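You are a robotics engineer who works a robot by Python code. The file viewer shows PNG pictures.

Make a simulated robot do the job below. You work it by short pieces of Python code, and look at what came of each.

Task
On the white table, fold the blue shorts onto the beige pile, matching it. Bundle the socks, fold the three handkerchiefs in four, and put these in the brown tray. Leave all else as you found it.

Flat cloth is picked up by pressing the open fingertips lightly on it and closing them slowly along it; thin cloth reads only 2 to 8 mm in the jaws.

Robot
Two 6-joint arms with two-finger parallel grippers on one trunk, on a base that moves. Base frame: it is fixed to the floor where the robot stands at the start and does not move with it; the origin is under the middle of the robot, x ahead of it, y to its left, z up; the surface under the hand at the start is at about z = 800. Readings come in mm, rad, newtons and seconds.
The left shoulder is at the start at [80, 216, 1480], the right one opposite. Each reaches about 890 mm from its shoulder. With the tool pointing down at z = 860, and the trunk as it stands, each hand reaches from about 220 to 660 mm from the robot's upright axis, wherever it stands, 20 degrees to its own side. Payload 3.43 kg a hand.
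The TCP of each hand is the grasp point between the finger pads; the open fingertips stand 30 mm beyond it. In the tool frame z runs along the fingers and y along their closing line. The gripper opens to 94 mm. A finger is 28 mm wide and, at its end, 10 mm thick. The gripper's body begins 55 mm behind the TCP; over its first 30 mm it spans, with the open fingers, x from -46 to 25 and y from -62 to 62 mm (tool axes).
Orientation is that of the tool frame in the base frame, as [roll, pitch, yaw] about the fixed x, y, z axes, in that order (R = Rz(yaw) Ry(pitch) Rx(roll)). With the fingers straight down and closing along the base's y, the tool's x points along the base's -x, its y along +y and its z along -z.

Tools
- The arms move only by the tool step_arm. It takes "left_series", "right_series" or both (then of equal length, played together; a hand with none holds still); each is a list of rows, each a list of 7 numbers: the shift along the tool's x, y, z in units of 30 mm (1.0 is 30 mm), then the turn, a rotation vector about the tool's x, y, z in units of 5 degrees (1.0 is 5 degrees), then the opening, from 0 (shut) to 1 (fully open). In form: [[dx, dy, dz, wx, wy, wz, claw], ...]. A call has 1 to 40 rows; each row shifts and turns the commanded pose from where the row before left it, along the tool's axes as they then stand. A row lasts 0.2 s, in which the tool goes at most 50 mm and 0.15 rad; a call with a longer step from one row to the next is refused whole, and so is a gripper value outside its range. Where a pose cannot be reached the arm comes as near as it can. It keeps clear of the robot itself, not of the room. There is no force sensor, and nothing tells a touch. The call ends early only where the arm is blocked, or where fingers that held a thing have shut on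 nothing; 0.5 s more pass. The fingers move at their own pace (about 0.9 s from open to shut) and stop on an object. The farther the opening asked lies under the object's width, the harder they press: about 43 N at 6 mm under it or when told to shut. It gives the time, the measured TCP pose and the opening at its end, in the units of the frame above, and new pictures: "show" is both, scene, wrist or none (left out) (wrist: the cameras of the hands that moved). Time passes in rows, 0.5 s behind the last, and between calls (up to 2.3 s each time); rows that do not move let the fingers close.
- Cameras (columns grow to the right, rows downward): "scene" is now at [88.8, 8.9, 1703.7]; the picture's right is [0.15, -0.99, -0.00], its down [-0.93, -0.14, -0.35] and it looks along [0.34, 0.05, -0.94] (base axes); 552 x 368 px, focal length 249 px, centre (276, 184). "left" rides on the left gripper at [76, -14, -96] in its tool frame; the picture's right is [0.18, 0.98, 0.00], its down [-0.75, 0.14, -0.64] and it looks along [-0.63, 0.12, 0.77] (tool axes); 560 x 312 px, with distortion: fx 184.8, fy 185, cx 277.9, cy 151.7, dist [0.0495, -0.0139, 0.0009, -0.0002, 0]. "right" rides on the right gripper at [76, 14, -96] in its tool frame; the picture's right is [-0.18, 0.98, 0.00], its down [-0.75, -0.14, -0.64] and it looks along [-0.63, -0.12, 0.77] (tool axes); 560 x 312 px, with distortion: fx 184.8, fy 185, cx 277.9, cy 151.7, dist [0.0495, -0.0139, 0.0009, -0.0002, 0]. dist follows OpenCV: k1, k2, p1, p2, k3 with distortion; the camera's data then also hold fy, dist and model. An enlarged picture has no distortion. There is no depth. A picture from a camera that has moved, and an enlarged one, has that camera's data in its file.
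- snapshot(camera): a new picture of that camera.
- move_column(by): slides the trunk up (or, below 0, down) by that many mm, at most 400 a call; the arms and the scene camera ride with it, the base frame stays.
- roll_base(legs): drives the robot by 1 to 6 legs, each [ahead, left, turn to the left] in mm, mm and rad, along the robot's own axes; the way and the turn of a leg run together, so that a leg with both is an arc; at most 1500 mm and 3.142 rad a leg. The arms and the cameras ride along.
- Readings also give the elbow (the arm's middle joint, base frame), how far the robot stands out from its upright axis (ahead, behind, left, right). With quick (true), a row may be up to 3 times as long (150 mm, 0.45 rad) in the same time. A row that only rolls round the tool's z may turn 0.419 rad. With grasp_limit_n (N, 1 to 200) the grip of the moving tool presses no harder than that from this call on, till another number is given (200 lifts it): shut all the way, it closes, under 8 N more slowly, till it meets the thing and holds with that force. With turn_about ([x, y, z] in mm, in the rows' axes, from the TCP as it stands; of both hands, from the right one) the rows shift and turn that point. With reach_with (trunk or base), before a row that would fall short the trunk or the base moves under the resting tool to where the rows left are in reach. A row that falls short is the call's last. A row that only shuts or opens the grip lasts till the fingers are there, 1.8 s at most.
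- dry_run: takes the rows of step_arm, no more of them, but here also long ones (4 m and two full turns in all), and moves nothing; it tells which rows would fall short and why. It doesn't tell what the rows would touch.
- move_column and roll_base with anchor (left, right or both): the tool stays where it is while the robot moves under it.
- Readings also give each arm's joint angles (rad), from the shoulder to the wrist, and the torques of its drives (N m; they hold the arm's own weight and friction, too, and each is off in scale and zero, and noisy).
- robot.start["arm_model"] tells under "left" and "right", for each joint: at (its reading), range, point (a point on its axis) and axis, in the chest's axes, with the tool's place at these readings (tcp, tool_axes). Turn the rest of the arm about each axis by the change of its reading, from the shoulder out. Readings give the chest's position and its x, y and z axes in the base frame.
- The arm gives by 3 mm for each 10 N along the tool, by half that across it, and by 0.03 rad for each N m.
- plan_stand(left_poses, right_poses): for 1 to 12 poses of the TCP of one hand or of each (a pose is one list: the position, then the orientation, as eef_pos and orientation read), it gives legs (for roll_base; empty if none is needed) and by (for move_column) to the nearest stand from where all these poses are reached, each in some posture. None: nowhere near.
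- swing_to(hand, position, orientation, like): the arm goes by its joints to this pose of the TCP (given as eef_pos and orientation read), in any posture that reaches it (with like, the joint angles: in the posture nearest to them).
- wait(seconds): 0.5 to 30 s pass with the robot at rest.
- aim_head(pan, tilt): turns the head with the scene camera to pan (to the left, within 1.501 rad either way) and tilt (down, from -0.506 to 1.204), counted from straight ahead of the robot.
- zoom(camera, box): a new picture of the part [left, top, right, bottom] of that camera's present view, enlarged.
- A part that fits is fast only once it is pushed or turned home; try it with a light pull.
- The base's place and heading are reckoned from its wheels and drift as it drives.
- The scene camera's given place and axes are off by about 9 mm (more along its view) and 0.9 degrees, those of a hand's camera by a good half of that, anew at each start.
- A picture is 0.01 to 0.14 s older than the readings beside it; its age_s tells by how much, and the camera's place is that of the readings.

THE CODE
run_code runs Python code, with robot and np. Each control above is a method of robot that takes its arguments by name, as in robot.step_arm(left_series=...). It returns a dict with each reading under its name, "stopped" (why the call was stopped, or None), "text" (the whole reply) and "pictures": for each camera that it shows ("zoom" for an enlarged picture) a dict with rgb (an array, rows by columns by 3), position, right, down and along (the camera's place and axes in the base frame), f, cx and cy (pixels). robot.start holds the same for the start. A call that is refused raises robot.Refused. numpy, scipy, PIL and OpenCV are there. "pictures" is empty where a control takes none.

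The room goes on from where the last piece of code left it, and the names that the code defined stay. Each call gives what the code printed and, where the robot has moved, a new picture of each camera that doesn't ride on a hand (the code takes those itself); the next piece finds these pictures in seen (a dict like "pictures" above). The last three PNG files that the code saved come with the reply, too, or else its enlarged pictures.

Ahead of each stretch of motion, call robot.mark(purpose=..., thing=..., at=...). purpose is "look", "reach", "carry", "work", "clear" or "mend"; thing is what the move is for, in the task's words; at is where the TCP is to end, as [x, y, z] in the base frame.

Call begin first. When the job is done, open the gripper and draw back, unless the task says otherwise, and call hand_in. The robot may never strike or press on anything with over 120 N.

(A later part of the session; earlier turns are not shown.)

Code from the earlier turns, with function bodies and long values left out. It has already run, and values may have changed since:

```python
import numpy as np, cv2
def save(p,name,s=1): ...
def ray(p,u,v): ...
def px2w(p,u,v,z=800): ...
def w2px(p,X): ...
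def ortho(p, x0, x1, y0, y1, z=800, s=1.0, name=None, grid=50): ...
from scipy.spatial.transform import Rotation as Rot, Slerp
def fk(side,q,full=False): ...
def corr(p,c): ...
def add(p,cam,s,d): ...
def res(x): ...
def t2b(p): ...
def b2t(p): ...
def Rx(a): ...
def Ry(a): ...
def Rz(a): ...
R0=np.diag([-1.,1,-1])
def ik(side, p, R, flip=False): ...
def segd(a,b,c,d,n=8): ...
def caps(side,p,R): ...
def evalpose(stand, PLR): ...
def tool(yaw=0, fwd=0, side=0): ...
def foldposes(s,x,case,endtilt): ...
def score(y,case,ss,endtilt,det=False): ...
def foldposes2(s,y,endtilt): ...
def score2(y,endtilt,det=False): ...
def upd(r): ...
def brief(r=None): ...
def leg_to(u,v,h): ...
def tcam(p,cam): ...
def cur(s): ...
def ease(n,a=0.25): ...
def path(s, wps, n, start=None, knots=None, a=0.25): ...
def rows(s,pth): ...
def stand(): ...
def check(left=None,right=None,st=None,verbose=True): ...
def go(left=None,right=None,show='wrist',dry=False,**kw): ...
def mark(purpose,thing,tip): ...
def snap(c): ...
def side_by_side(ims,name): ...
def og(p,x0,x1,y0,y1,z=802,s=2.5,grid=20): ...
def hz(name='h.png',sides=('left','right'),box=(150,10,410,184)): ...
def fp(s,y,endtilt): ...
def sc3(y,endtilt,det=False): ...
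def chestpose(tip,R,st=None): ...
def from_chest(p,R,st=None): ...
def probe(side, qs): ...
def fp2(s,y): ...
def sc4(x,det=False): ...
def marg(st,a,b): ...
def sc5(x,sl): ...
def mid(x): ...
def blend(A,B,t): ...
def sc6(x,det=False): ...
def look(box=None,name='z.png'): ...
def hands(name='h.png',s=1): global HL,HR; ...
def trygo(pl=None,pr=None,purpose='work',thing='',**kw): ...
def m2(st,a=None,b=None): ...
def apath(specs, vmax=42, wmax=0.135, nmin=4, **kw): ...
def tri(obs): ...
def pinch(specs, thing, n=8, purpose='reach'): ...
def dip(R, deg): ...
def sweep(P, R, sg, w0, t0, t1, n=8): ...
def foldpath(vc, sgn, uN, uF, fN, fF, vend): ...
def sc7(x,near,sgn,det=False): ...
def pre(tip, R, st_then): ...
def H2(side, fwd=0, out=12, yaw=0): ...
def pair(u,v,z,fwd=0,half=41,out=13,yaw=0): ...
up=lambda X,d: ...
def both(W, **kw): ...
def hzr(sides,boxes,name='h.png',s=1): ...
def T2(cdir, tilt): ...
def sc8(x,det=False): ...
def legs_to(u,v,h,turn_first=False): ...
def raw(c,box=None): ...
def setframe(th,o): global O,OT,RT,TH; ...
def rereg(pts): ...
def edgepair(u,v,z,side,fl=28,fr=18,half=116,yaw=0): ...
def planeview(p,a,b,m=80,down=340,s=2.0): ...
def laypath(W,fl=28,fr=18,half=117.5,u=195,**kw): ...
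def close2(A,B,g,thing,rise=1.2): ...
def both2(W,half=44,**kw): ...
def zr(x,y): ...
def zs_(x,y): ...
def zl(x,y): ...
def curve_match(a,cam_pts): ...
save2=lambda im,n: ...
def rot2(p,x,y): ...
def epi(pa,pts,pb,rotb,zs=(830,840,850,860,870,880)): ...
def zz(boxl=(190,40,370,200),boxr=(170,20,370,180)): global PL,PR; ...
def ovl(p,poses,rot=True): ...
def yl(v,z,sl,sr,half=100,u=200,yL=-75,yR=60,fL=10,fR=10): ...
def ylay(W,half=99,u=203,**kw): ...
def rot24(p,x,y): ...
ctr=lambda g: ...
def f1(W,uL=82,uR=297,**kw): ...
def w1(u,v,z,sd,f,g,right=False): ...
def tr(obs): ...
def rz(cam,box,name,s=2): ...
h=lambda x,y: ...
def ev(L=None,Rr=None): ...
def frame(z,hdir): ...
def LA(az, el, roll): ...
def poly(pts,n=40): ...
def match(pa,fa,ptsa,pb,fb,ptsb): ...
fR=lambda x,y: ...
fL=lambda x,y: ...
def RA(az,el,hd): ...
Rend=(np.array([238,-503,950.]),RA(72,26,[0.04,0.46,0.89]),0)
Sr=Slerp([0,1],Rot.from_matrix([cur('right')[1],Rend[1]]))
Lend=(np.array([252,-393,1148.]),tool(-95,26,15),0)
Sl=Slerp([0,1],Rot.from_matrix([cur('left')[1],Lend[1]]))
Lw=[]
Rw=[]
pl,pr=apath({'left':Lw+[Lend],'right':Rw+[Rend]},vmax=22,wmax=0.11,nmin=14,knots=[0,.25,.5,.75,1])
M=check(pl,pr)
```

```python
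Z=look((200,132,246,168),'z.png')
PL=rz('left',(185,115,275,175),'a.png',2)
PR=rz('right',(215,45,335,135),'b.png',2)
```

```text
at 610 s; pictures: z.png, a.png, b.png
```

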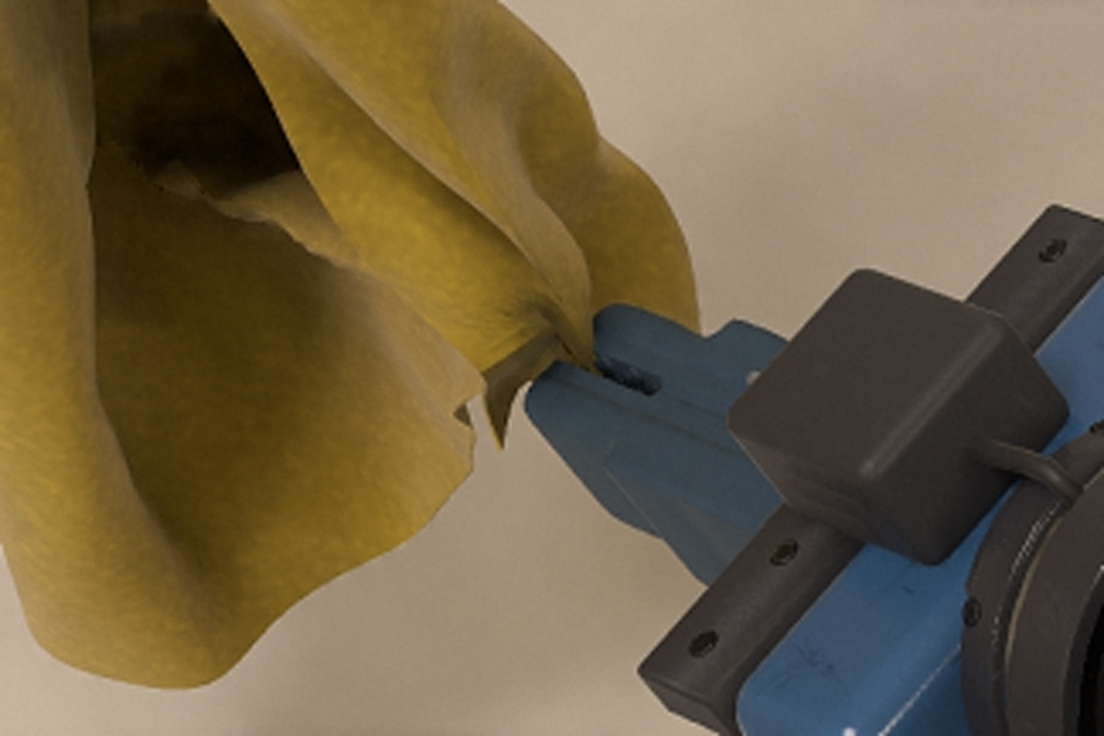

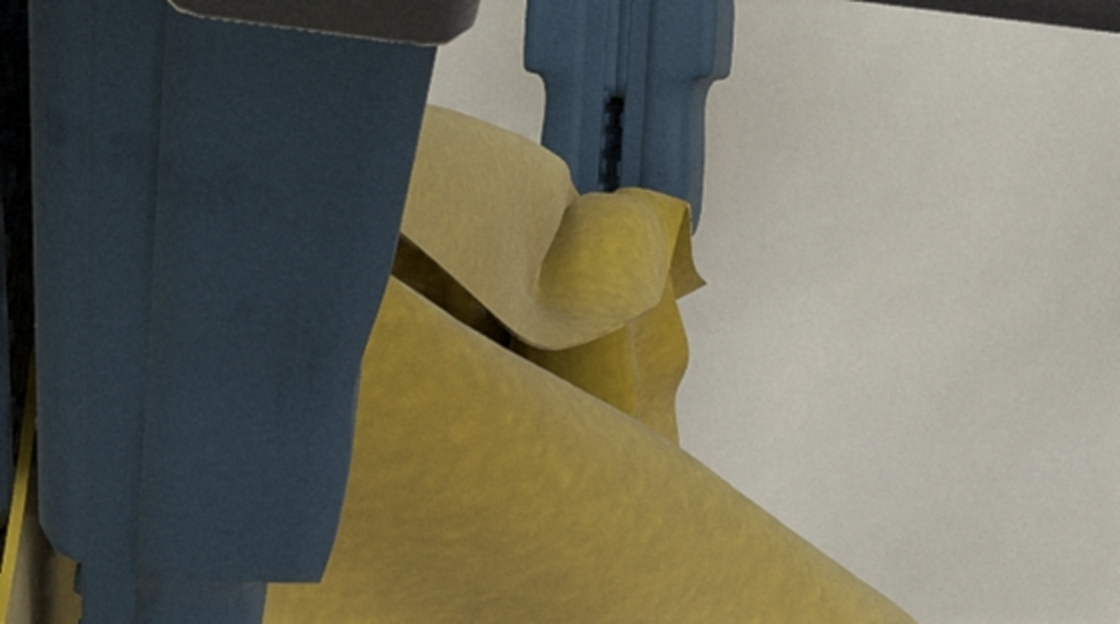

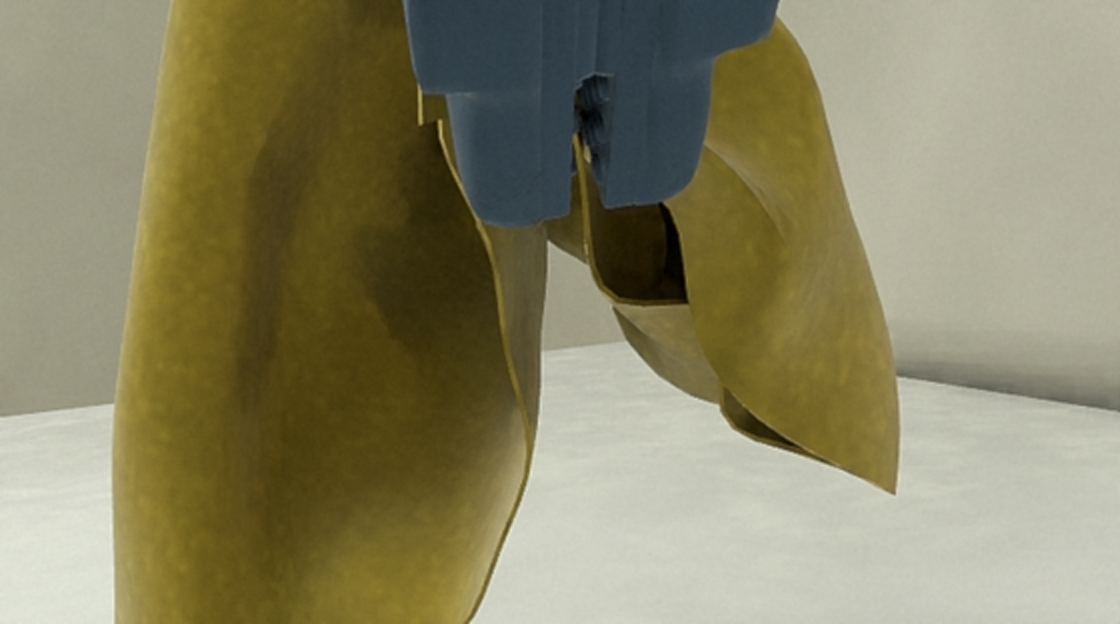

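```python
tip,Rc=cur('right')
pr=[(tip+np.array([0,6,-3.])*min(1,t*2)-Rc[:,2]*22*max(0,t*2-1),Rc,60*min(1,t*1.4)) for t in np.linspace(0,1,8)[1:]]
ok=trygo(None,pr,'mend','yellow handkerchief')
hands('h.png',1.5)
PR=rz('right',(170,20,390,210),'b.png',2)
Z=look((140,80,270,200),'z.png')
```

```text
clear 170 | L reach 208 joint 0.08 elbow 272 | R reach 171 joint 0.59 elbow 183 [6 0 0 0 2 2 6]
t 614.8 stopped None base [152.3, -891.8, 0.796] chest [149.5, -892.5, 1405.1]
left tip [ 253.6 -393.9 1148.4] zax [ 0.44  0.23 -0.87] w 6.1 q [-0.159, 0.621, 0.0, 1.826, -0.023, -1.923, -2.182] tq [0.46, 16.5, 1.22, 5.47, -0.09, 0.4, -0.01] ('cmd err', array([ 1.6, -1. ,  0.4]))
right tip [ 232.6 -516.7  956.7] zax [ 0.28  0.85 -0.44] w 60.2 q [-0.367, -0.012, 0.0, 1.754, 0.408, -0.684, -0.555] tq [-0.04, 9.43, -0.21, 8.1, 0.3, 0.94, -0.16] ('cmd err', array([ 0.7, -0.9,  0.1]))
at 618 s; pictures: scene, h.png, b.png, z.png
```

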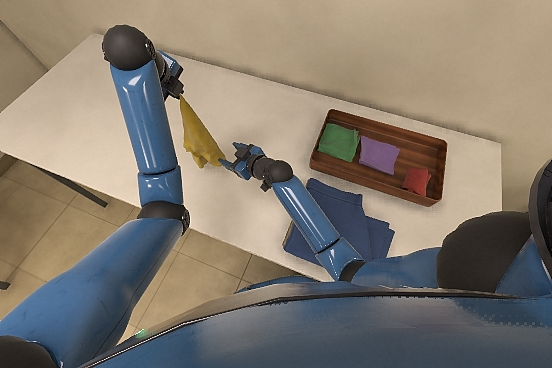

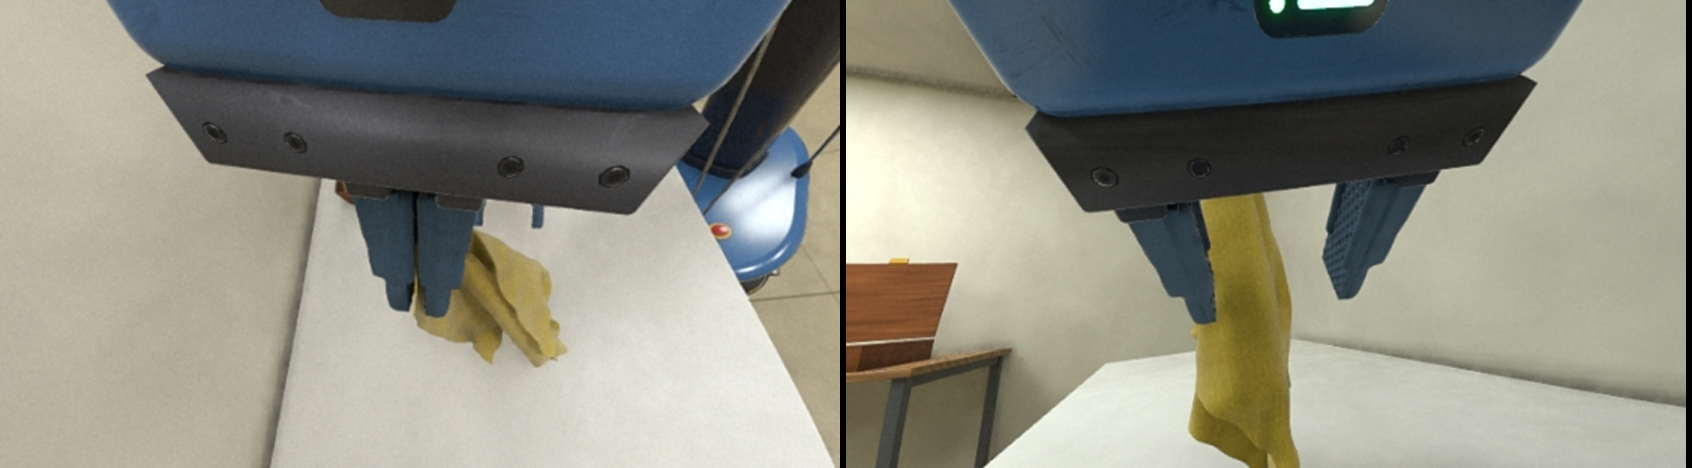

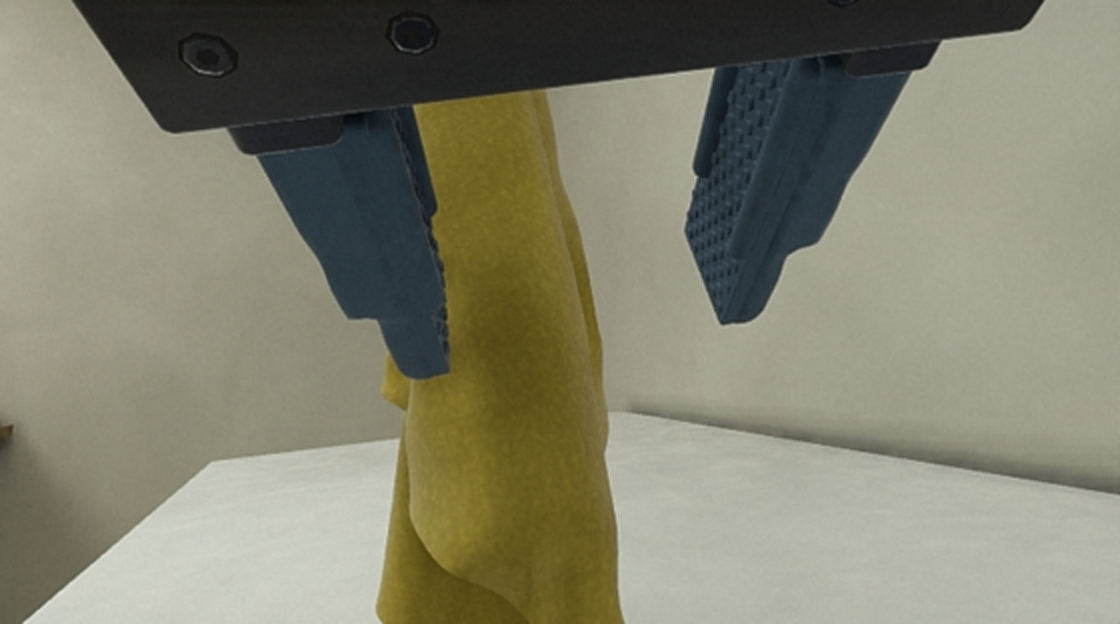

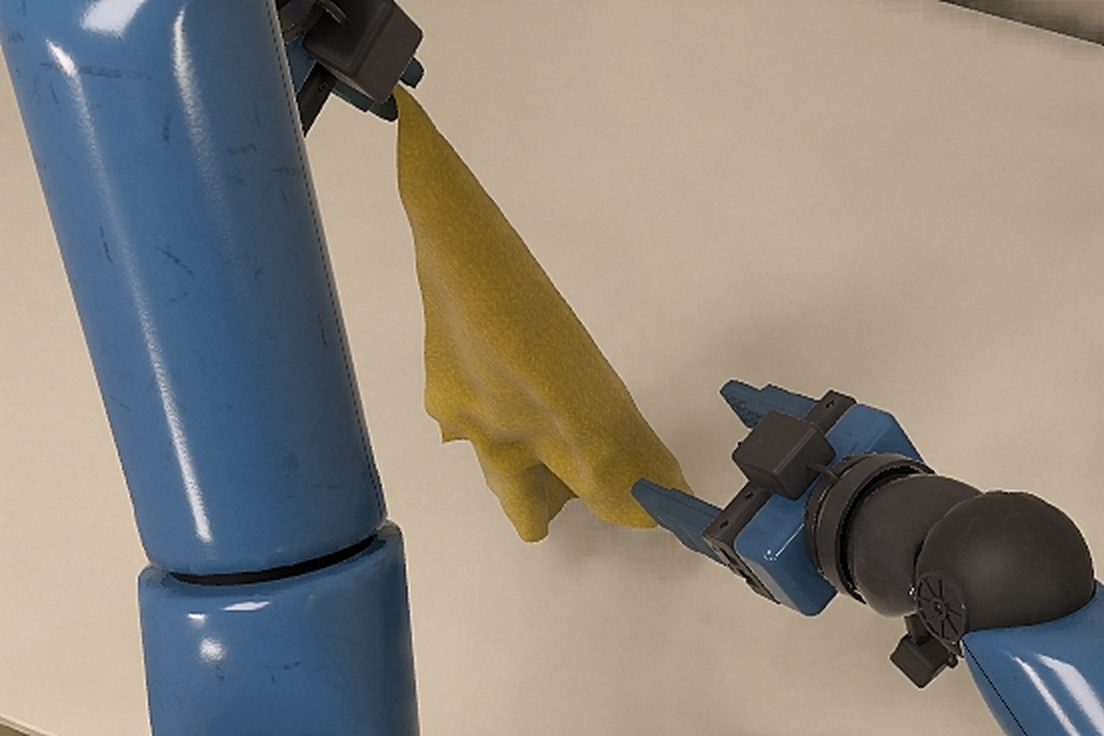

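```python
Z=look((180,125,240,175),'z.png')
PL=rz('left',(165,55,295,165),'a.png',2)
PR=rz('right',(225,0,365,120),'b.png',2)
```

```text
at 622 s; pictures: z.png, a.png, b.png
```

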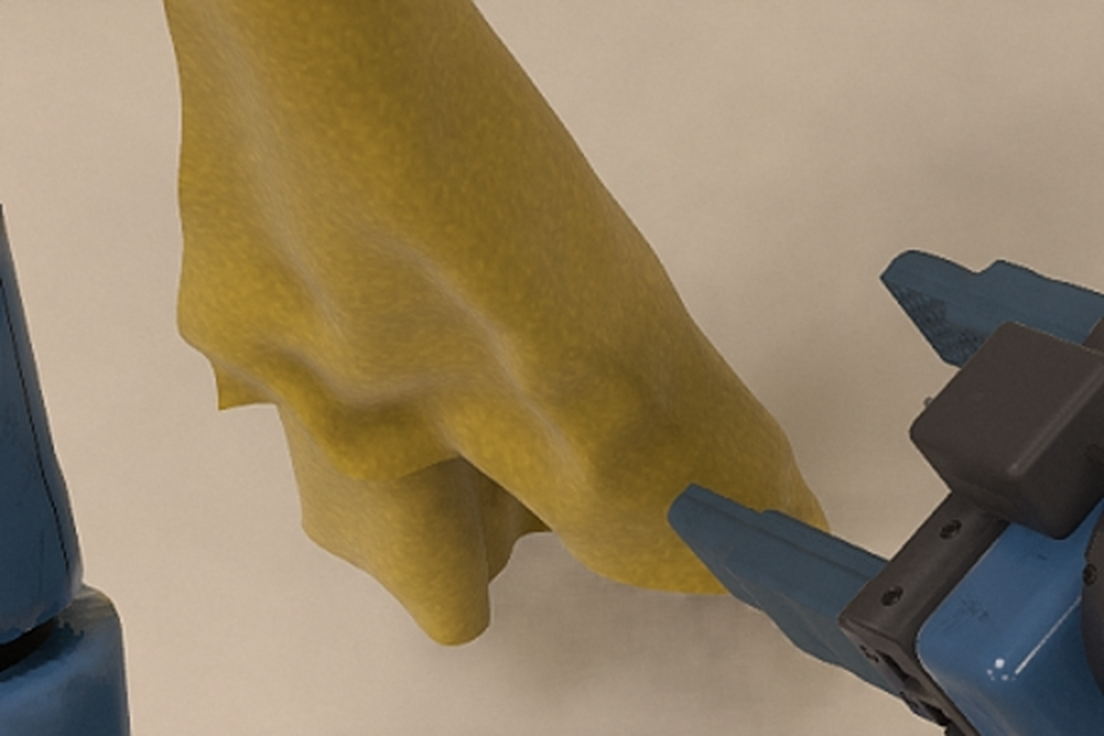

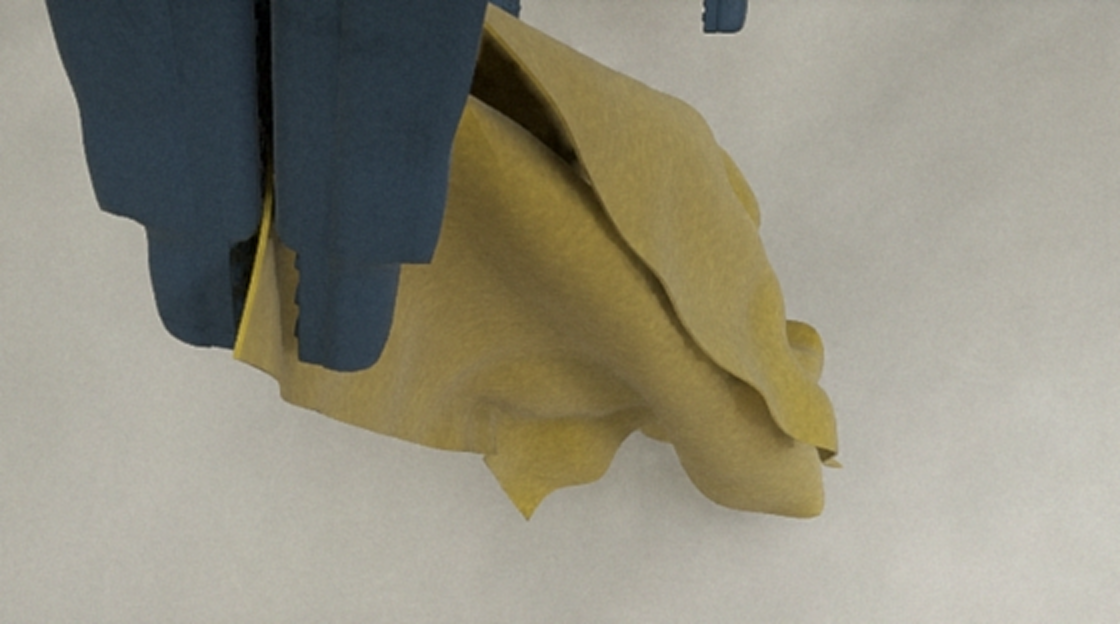

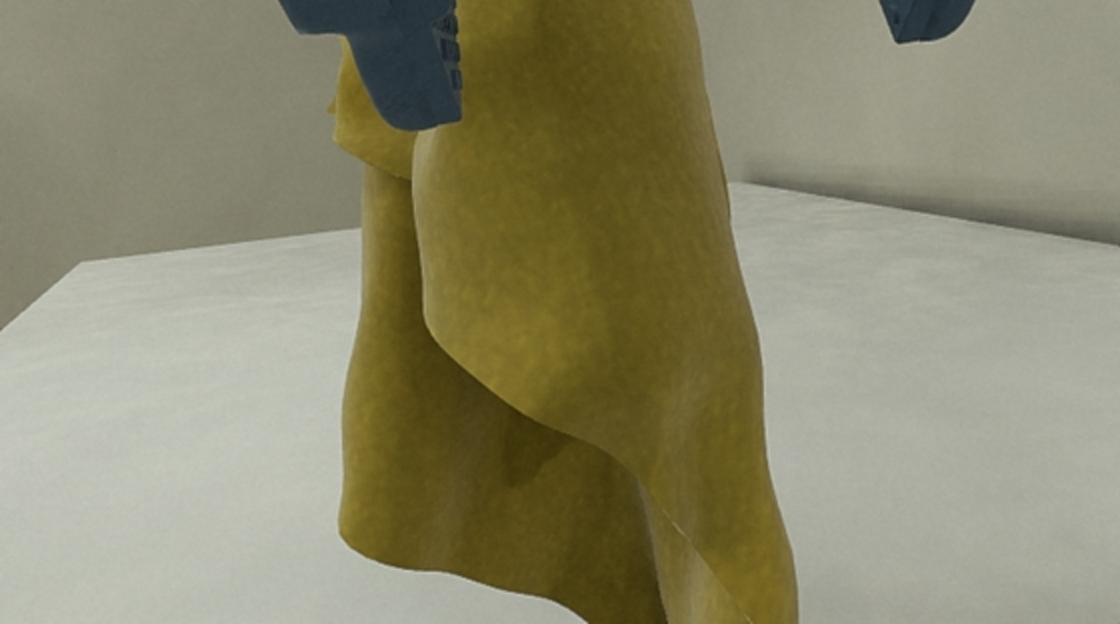

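```python
fR=lambda x,y:rot2(PR,x,y); fL=lambda x,y:rot2(PL,x,y)
print('Y4',tr([(Z,*h(218,408)),(PL,*fL(841,466)),(PR,*fR(327,112))]),tr([(Z,*h(218,408)),(PL,*fL(841,466))]))
print('bend',tr([(Z,*h(180,335)),(PL,*fL(790,440))]),tr([(Z,*h(180,335)),(PL,*fL(836,450))]))
print('hem'); match(PL,fL,[(836,452),(790,438),(755,390),(690,335),(660,280),(590,185)],Z,h,[(218,408),(213,365),(180,335),(181,280),(180,180),(180,80),(163,0)])
print('side'); match(PR,fR,[(335,140),(410,180),(427,325),(520,410),(620,460)],Z,h,[(218,408),(275,403),(320,450),(375,480),(460,457),(550,535),(600,575),(720,595)])
print('lobe',tr([(Z,*h(305,530)),(PL,*fL(820,513)),(PR,*fR(342,535))]),tr([(Z,*h(455,645)),(PR,*fR(342,535))]))
print('Y1',[px2w(PL,*fL(528,520),z=z).round() for z in (880,900,920,940)])
print(PL['position'],PR['position'])
```

```text
Y4 ([194.0, -378.0, 940.0], [2.2, 2.2, 0.9]) ([194.0, -378.0, 937.0], [2.0, 2.0])
bend ([200.0, -380.0, 964.0], [3.1, 3.1]) ([194.0, -379.0, 966.0], [1.9, 1.9])
hem
(836, 452) ([193.0, -380.0, 941.0], [0.8, 0.8]) [218. 408.]
(790, 438) ([202.0, -381.0, 976.0], [0.1, 0.1]) [181. 289.]
(755, 390) ([206.0, -389.0, 1004.0], [0.0, 0.0]) [180. 208.]
(690, 335) ([214.0, -396.0, 1036.0], [0.0, 0.0]) [180.  90.]
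(660, 280) ([215.0, -402.0, 1061.0], [0.1, 0.1]) [166.  16.]
(590, 185) ([215.0, -414.0, 1079.0], [7.6, 7.6]) [163.   0.]
side
(335, 140) ([194.0, -414.0, 935.0], [0.0, 0.0]) [354. 468.]
(410, 180) ([207.0, -435.0, 927.0], [0.0, 0.0]) [475. 470.]
(427, 325) ([219.0, -373.0, 886.0], [0.0, 0.0]) [316. 446.]
(520, 410) ([237.0, -397.0, 869.0], [0.2, 0.2]) [458. 458.]
(620, 460) ([227.0, -482.0, 882.0], [7.4, 7.4]) [720. 595.]
lobe ([204.0, -367.0, 847.0], [10.2, 2.9, 8.5]) ([195.0, -417.0, 858.0], [0.8, 0.8])
Y1 [array([ 294., -370.,  880.]), array([ 289., -369.,  900.]), array([ 284., -368.,  920.]), array([ 278., -367.,  940.])]
[ 188.94289563 -350.06843866 1272.863222  ] [ 180.56981362 -653.9685472   943.915902  ]
at 622 s; pictures: none, as the robot has not moved
```

```python
Lend=(np.array([300,-480,1152.]),tool(30,21,26),0); Rend=(np.array([228,-650,962.]),RA(55,18,[0.1,0.1,1.]),46)
pl,pr=apath({'left':[(np.array([266,-410,1151.]),tool(-55,24,19),0),(np.array([286,-450,1152.]),tool(-10,22,23),0),Lend],
             'right':[(np.array([222,-580,962.]),RA(66,23,[0.06,0.3,0.95]),55),(np.array([222,-632,962.]),RA(59,20,[0.08,0.2,1.]),50),Rend]},vmax=18,wmax=0.11,nmin=14,knots=[0,.32,.68,1])
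print(len(pl)); M=check(pl,pr); print(ev(Lend,Rend))
if M[:,[2,5]].min()>0.01 and M[:,0].min()>20:
    ok=trygo(pl,pr,'mend','yellow handkerchief')
    hands('h.png',1.5)
    PR=rz('right',(190,40,390,220),'b.png',2)
    Z=look((170,70,290,190),'z.png')
```

```text
25
clear 146 | L reach 182 joint 0.08 elbow 272 | R reach 192 joint 0.56 elbow 181 [24 24  0  0  0 19  4]
(146, {'left': ([-0.45, 0.67, 0.0, 1.72, -0.38, -1.9, 0.07], 182, np.float64(0.11), 284), 'right': ([-0.33, -0.38, 0.0, 2.0, 0.08, -0.37, -0.05], 254, np.float64(0.56), 195)})
clear 146 | L reach 182 joint 0.08 elbow 272 | R reach 192 joint 0.56 elbow 181 [24 24  0  0  0 19  4]
t 630.9 stopped None base [152.3, -891.7, 0.796] chest [149.7, -892.5, 1405.0]
left tip [ 301.8 -481.2 1151.8] zax [ 0.36  0.41 -0.84] w 6.1 q [-0.45, 0.668, 0.0, 1.716, -0.375, -1.897, 0.068] tq [0.32, 17.54, 1.0, 5.73, -0.08, 0.64, -0.02] ('cmd err', array([ 1.7, -1.1, -0.2]))
right tip [ 228.5 -651.   962.8] zax [ 0.54  0.78 -0.31] w 45.2 q [-0.318, -0.382, 0.0, 2.011, 0.098, -0.379, -0.082] tq [-0.12, 2.85, -0.25, 7.82, 0.11, 1.2, -0.18] ('cmd err', array([ 0.6, -1. ,  0.9]))
at 634 s; pictures: scene, h.png, b.png, z.png
```

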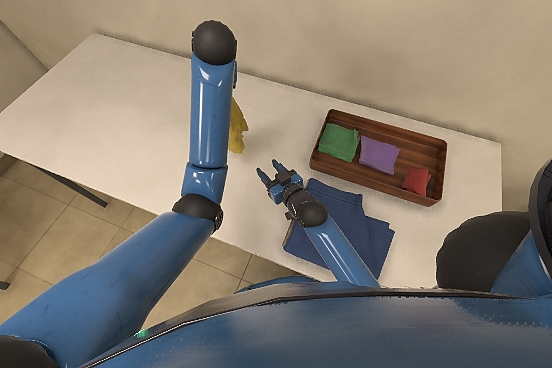

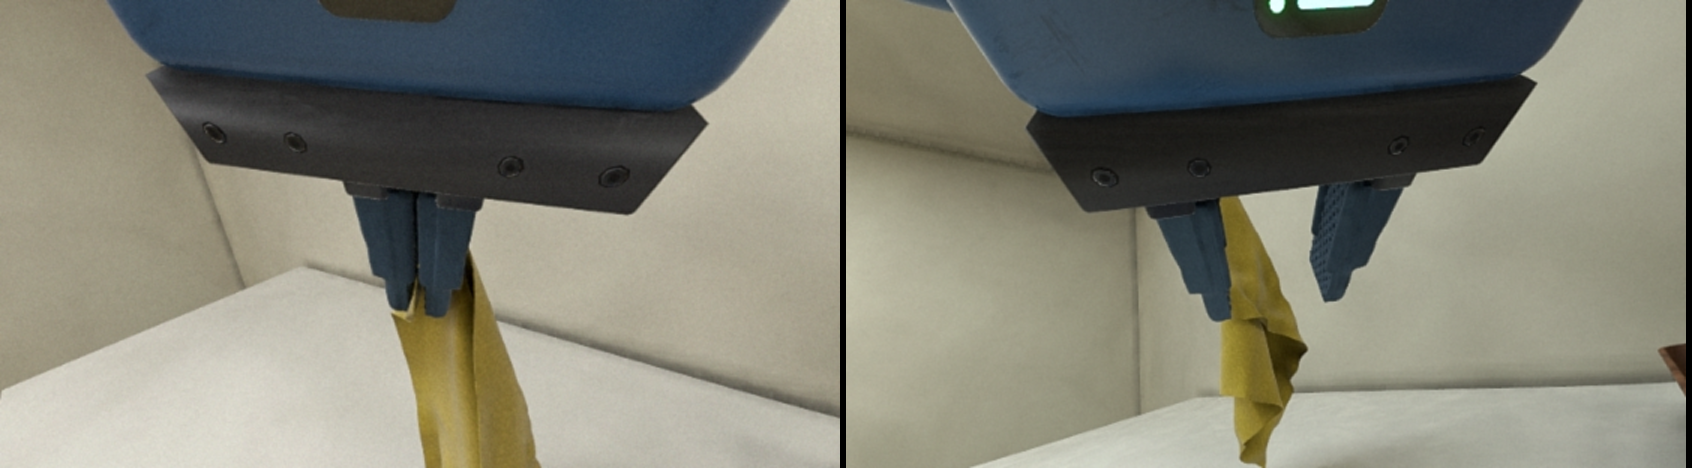

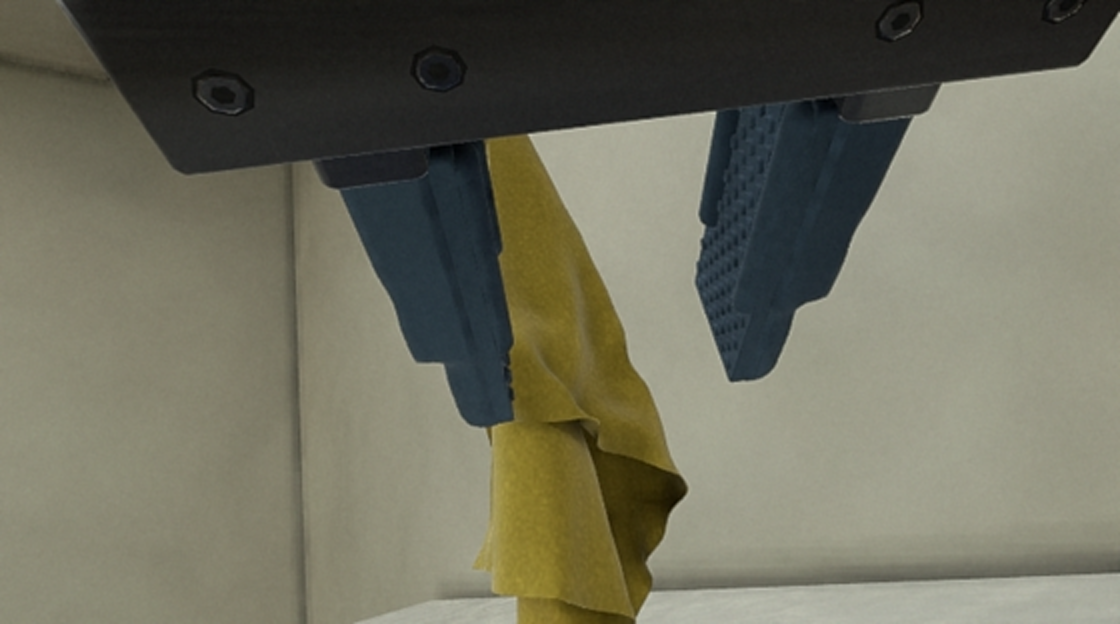

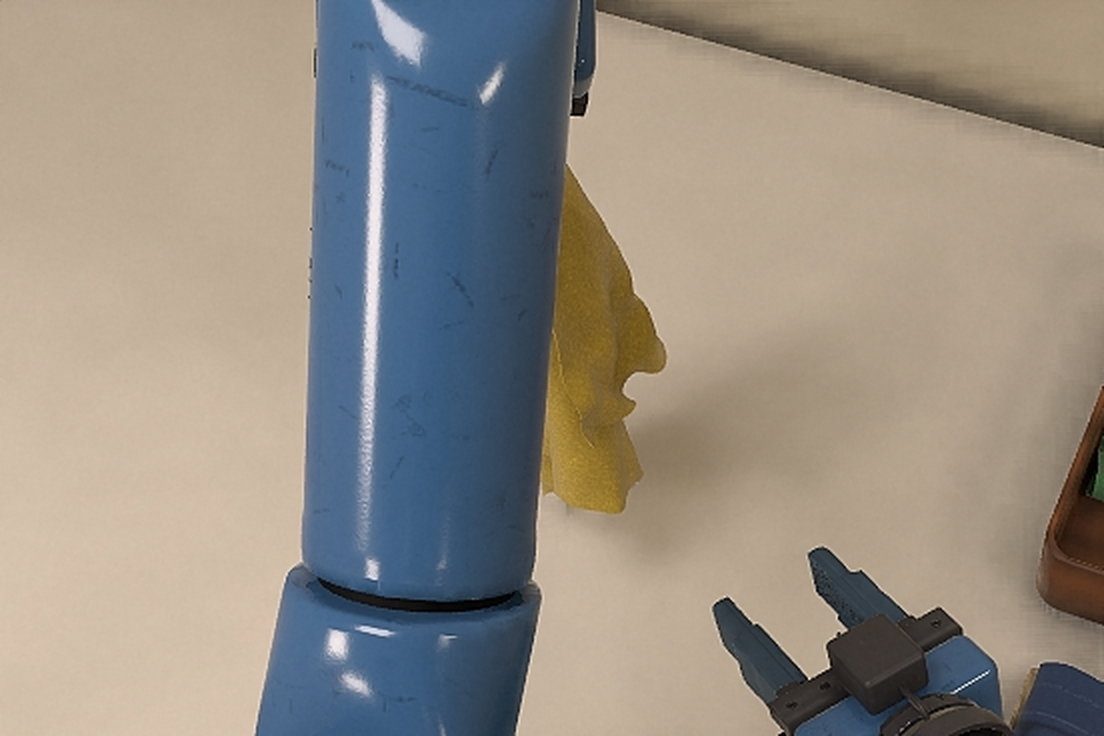

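```python
PR=rz('right',(255,40,335,130),'b.png',2)
Z=look((222,112,256,158),'z.png')
PL=rz('left',(190,0,310,110),'a.png',2)
```

```text
at 638 s; pictures: b.png, z.png, a.png
```

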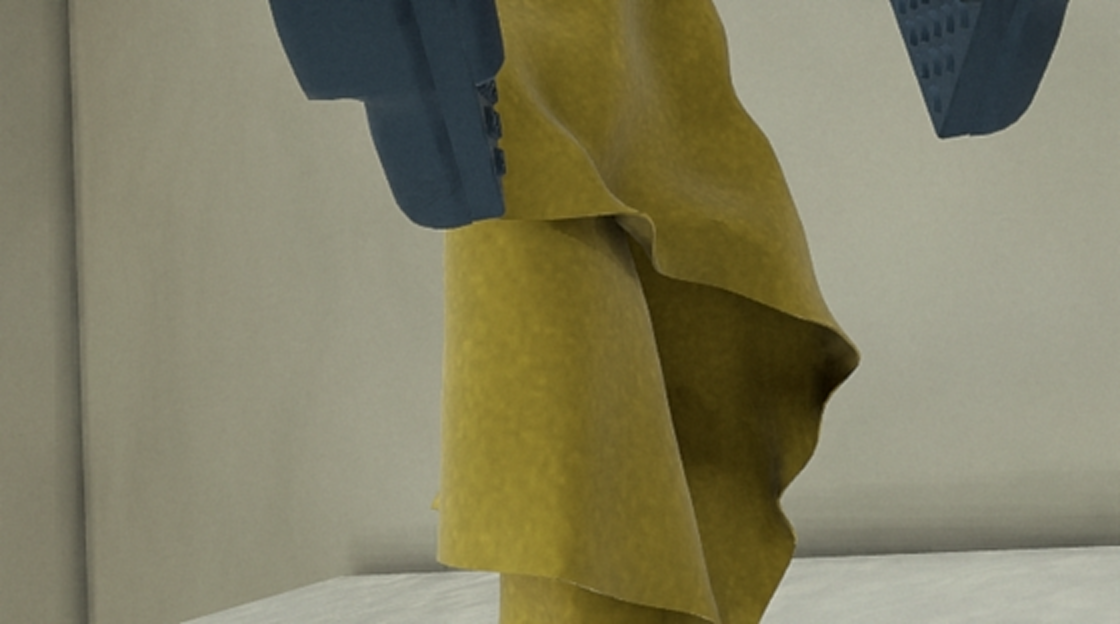

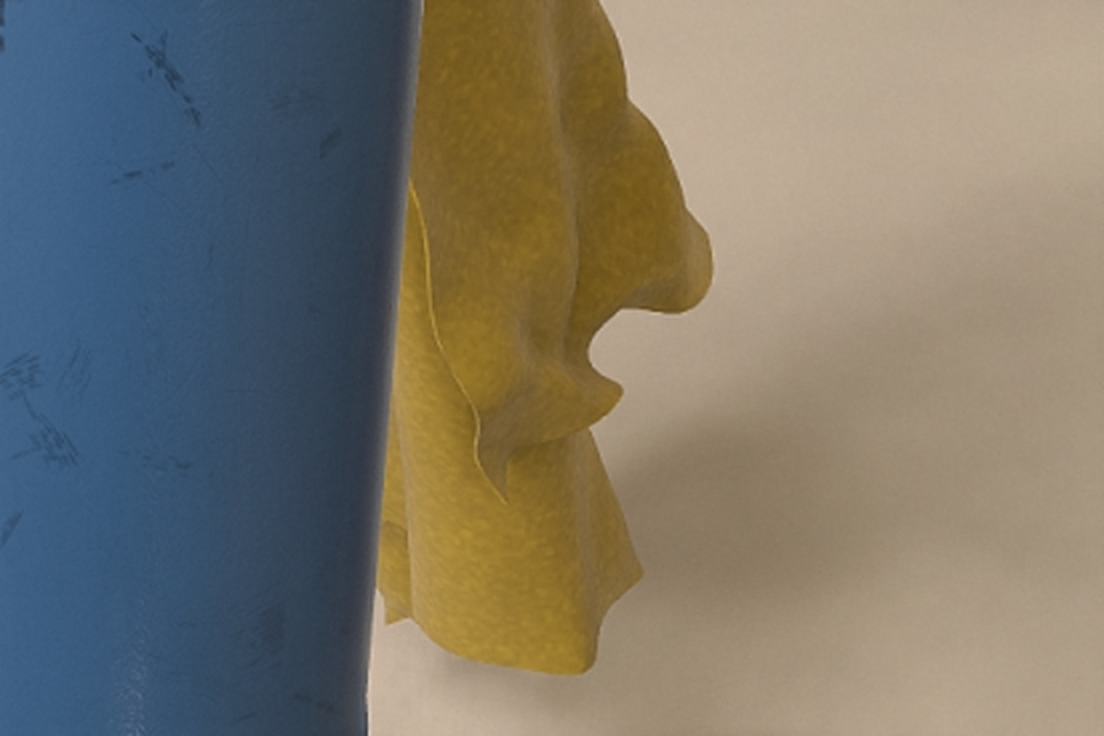

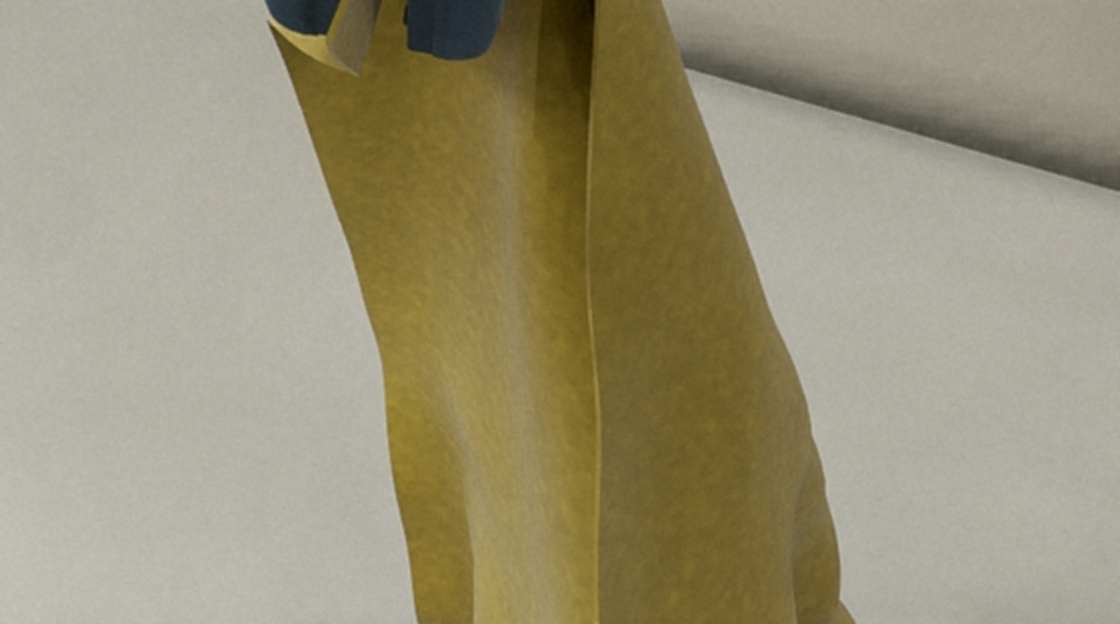

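```python
print('hem'); match(Z,h,[(412,185),(427,250),(437,335),(478,410)],PL,fL,[(592,0),(588,290),(600,420),(598,624)])
print('side'); match(Z,h,[(512,452),(560,440),(590,428),(622,395),(590,355),(625,308),(690,312),(712,265)],PR,fR,[(470,222),(560,218),(620,215),(650,220),(660,270),(740,295),(825,325),(858,358)])
print('lobe',tr([(Z,*h(590,672)),(PR,*fR(590,590))]),tr([(Z,*h(643,573)),(PR,*fR(718,622))]))
match(Z,h,[(415,625),(470,660),(530,668),(590,672),(605,615),(643,573)],PR,fR,[(440,560),(500,573),(570,582),(640,603),(718,622)])
print('Y1',tr([(Z,*h(387,623)),(PR,*fR(431,508))]))
print([px2w(Z,*h(505,500),z=z).round() for z in (920,935,950)])
```

```text
hem
(412, 185) ([327.0, -486.0, 988.0], [3.1, 3.1]) [598. 624.]
(427, 250) ([365.0, -458.0, 913.0], [4.9, 4.9]) [598. 624.]
(437, 335) ([422.0, -415.0, 801.0], [9.0, 9.0]) [598. 624.]
(478, 410) ([514.0, -353.0, 629.0], [9.6, 9.6]) [598. 624.]
side
(512, 452) ([285.0, -522.0, 964.0], [0.3, 0.3]) [504. 220.]
(560, 440) ([293.0, -529.0, 962.0], [0.1, 0.1]) [556. 218.]
(590, 428) ([298.0, -533.0, 961.0], [0.1, 0.1]) [590. 216.]
(622, 395) ([316.0, -531.0, 951.0], [0.0, 0.0]) [658. 262.]
(590, 355) ([316.0, -525.0, 961.0], [0.2, 0.2]) [636. 218.]
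(625, 308) ([341.0, -518.0, 944.0], [0.1, 0.1]) [718. 288.]
(690, 312) ([351.0, -529.0, 936.0], [0.2, 0.2]) [783. 310.]
(712, 265) ([370.0, -524.0, 928.0], [0.0, 0.0]) [838. 338.]
lobe ([282.0, -532.0, 895.0], [1.8, 1.8]) ([317.0, -526.0, 882.0], [0.3, 0.3])
(415, 625) ([275.0, -494.0, 903.0], [1.2, 1.2]) [440. 560.]
(470, 660) ([269.0, -510.0, 904.0], [0.0, 0.0]) [447. 562.]
(530, 668) ([274.0, -521.0, 901.0], [0.1, 0.1]) [504. 573.]
(590, 672) ([279.0, -533.0, 898.0], [0.0, 0.0]) [564. 581.]
(605, 615) ([298.0, -526.0, 890.0], [0.1, 0.1]) [634. 601.]
(643, 573) ([317.0, -526.0, 882.0], [0.0, 0.0]) [714. 621.]
Y1 ([271.0, -494.0, 912.0], [4.3, 4.3])
[array([ 301., -505.,  920.]), array([ 292., -512.,  935.]), array([ 282., -519.,  950.])]
at 638 s; pictures: none, as the robot has not moved
```

```python
def LU(az,el,roll=0):
    z=Rz(np.radians(az))@np.array([np.cos(np.radians(el)),0,-np.sin(np.radians(el))]); return frame(z,[0,0,-1.])@Rz(np.radians(roll))
for az in (10,25,40,50):
    for el in (28,36):
        print(az,el,ev((np.array([330,-470,1165.]),LU(az,el)),None))
```

```text
10 28 (188, {'left': ([-0.25, 0.39, 0.0, 1.94, 0.17, -1.26, 3.01], 236, np.float64(-0.0), 224)})
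10 36 (182, {'left': ([-0.26, 0.48, 0.0, 1.9, 0.14, -1.44, 3.02], 227, np.float64(-0.02), 240)})
25 28 (167, {'left': ([-0.38, 0.39, 0.0, 1.93, -0.19, -1.26, -2.98], 235, np.float64(0.02), 225)})
25 36 (169, {'left': ([-0.37, 0.48, 0.0, 1.9, -0.16, -1.44, -3.0], 226, np.float64(0.0), 240)})
40 28 (147, {'left': ([-0.49, 0.44, 0.0, 1.85, -0.53, -1.33, -2.7], 215, np.float64(0.3), 233)})
40 36 (152, {'left': ([-0.47, 0.52, 0.0, 1.82, -0.45, -1.49, -2.75], 208, np.float64(0.26), 248)})
50 28 (137, {'left': ([-0.55, 0.49, 0.0, 1.76, -0.71, -1.4, -2.53], 193, np.float64(0.42), 243)})
50 36 (144, {'left': ([-0.53, 0.56, 0.0, 1.74, -0.61, -1.54, -2.58], 188, np.float64(0.42), 259)})
at 638 s; pictures: none, as the robot has not moved
```

```python
Rend=LU(58,32); R0L=cur('left')[1]
def leanR(yaw,laz,lean):
    ax=Rz(np.radians(laz))@np.array([0,-1.,0]); return Rot.from_rotvec(ax*np.radians(lean)).as_matrix()@Rz(np.radians(yaw))@R0
print(np.round(leanR(-122,58,58)-Rend,3))
Lw=[(np.array([306,-476,1155.]),leanR(-12,51,38),0),(np.array([315,-468,1160.]),leanR(-50,54,45),0),(np.array([323,-460,1165.]),leanR(-86,56,52),0),(np.array([330,-452,1170.]),Rend,0)]
pl,pr=apath({'left':Lw},vmax=18,wmax=0.14,nmin=14)
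print(len(pl)); M=check(pl,None)
if M[:,[2,5]].min()>0.01 and M[:,0].min()>20:
    ok=trygo(pl,None,'mend','yellow handkerchief')
    hands('h.png',1.5)
    PR=rz('right',(190,40,390,220),'b.png',2)
    Z=look((170,70,290,190),'z.png')
```

```text
[[-0. -0. -0.]
 [-0.  0. -0.]
 [ 0.  0.  0.]]
25
clear 139 | L reach 170 joint 0.11 elbow 264 | R reach 254 joint 0.56 elbow 195 [24 24  0 24  0  0  0]
clear 139 | L reach 170 joint 0.11 elbow 264 | R reach 254 joint 0.56 elbow 195 [24 24  0 24  0  0  0]
t 647.0 stopped None base [152.3, -891.8, 0.796] chest [149.8, -892.6, 1405.1]
left tip [ 331.8 -453.  1170.2] zax [ 0.45  0.72 -0.53] w 6.1 q [-0.543, 0.588, 0.0, 1.66, -0.763, -1.513, -2.456] tq [0.09, 17.52, 0.94, 5.34, -0.81, 0.64, 0.04] ('cmd err', array([ 1.8, -1.1,  0.1]))
right tip [ 228.8 -651.1  962.5] zax [ 0.54  0.78 -0.31] w 45.2 q [-0.318, -0.382, 0.0, 2.011, 0.099, -0.377, -0.084] tq [-0.28, 3.01, -0.15, 7.78, 0.07, 1.17, -0.16] ('cmd err', array([ 0.9, -1.1,  0.6]))
at 650 s; pictures: scene, h.png, b.png, z.png
```

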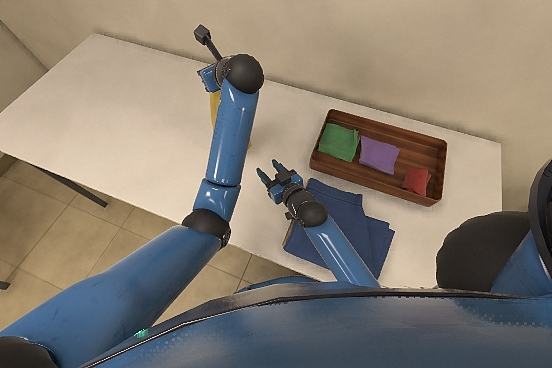

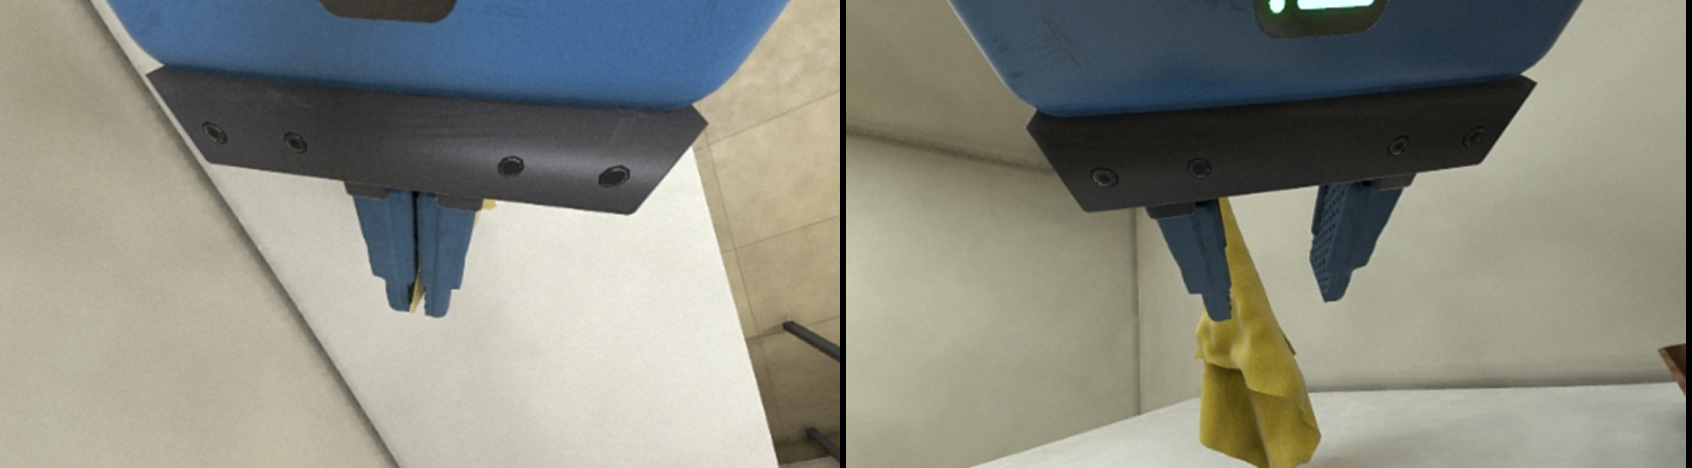

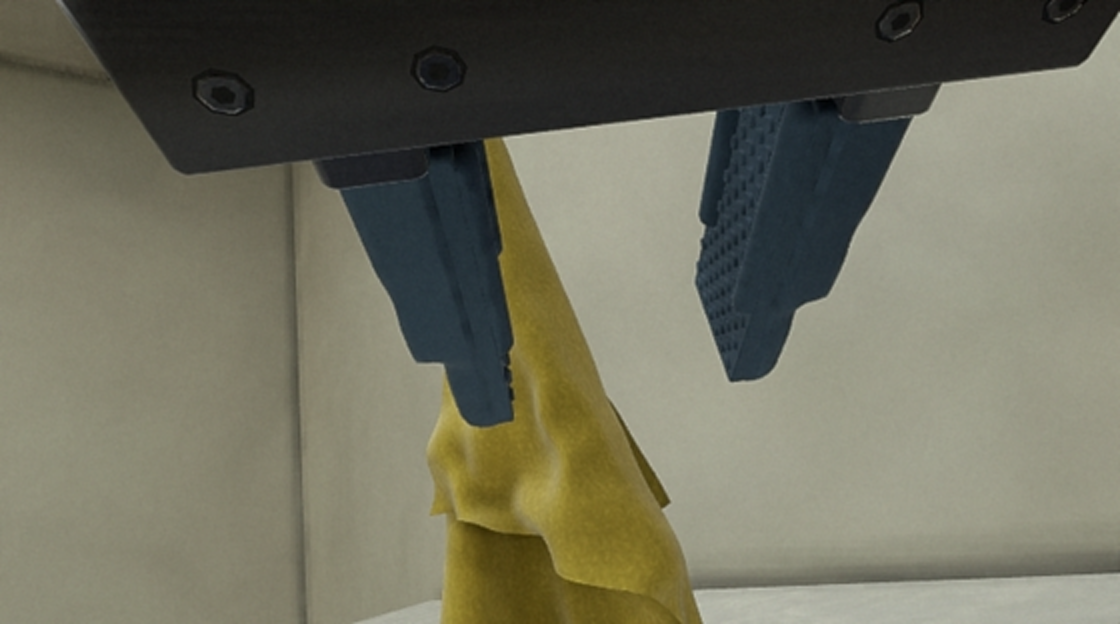

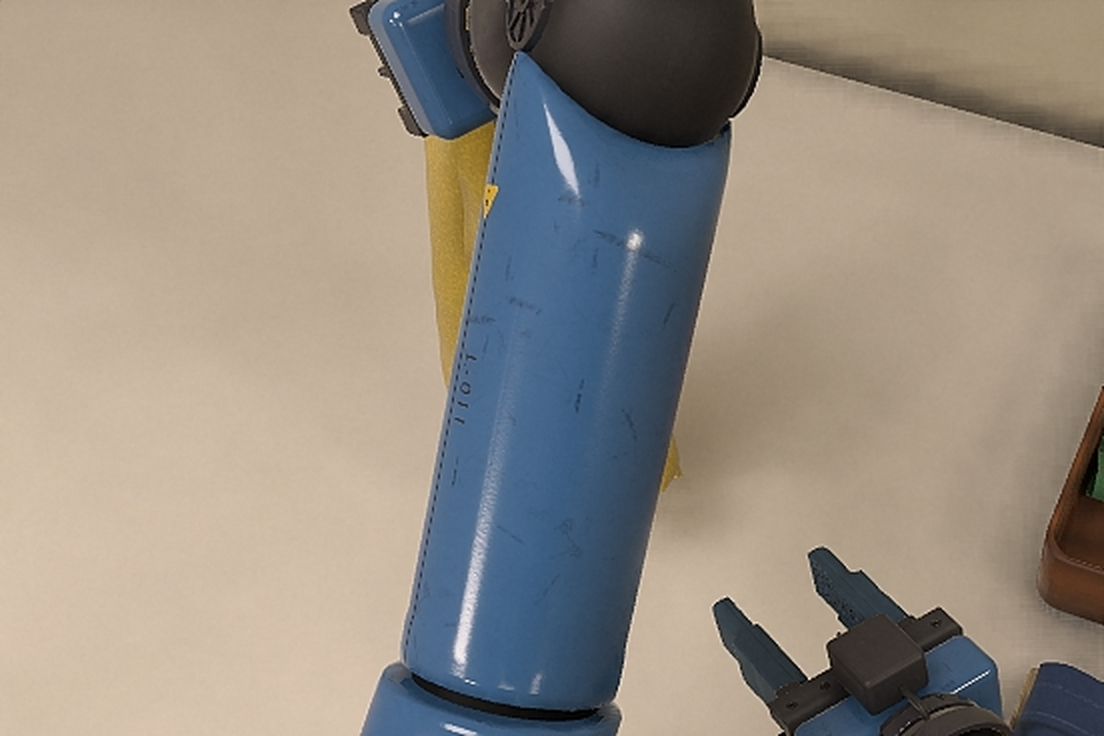

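```python
PR=rz('right',(255,30,345,130),'b.png',2)
PL=rz('left',(200,150,270,195),'a.png',2)
Z=look((205,85,260,160),'z.png')
print(PR['position'],PL['position'])
```

```text
[ 132.9251699  -758.27107699  930.949395  ] [ 281.46837714 -501.7920829  1299.64465994]
at 655 s; pictures: b.png, a.png, z.png
```

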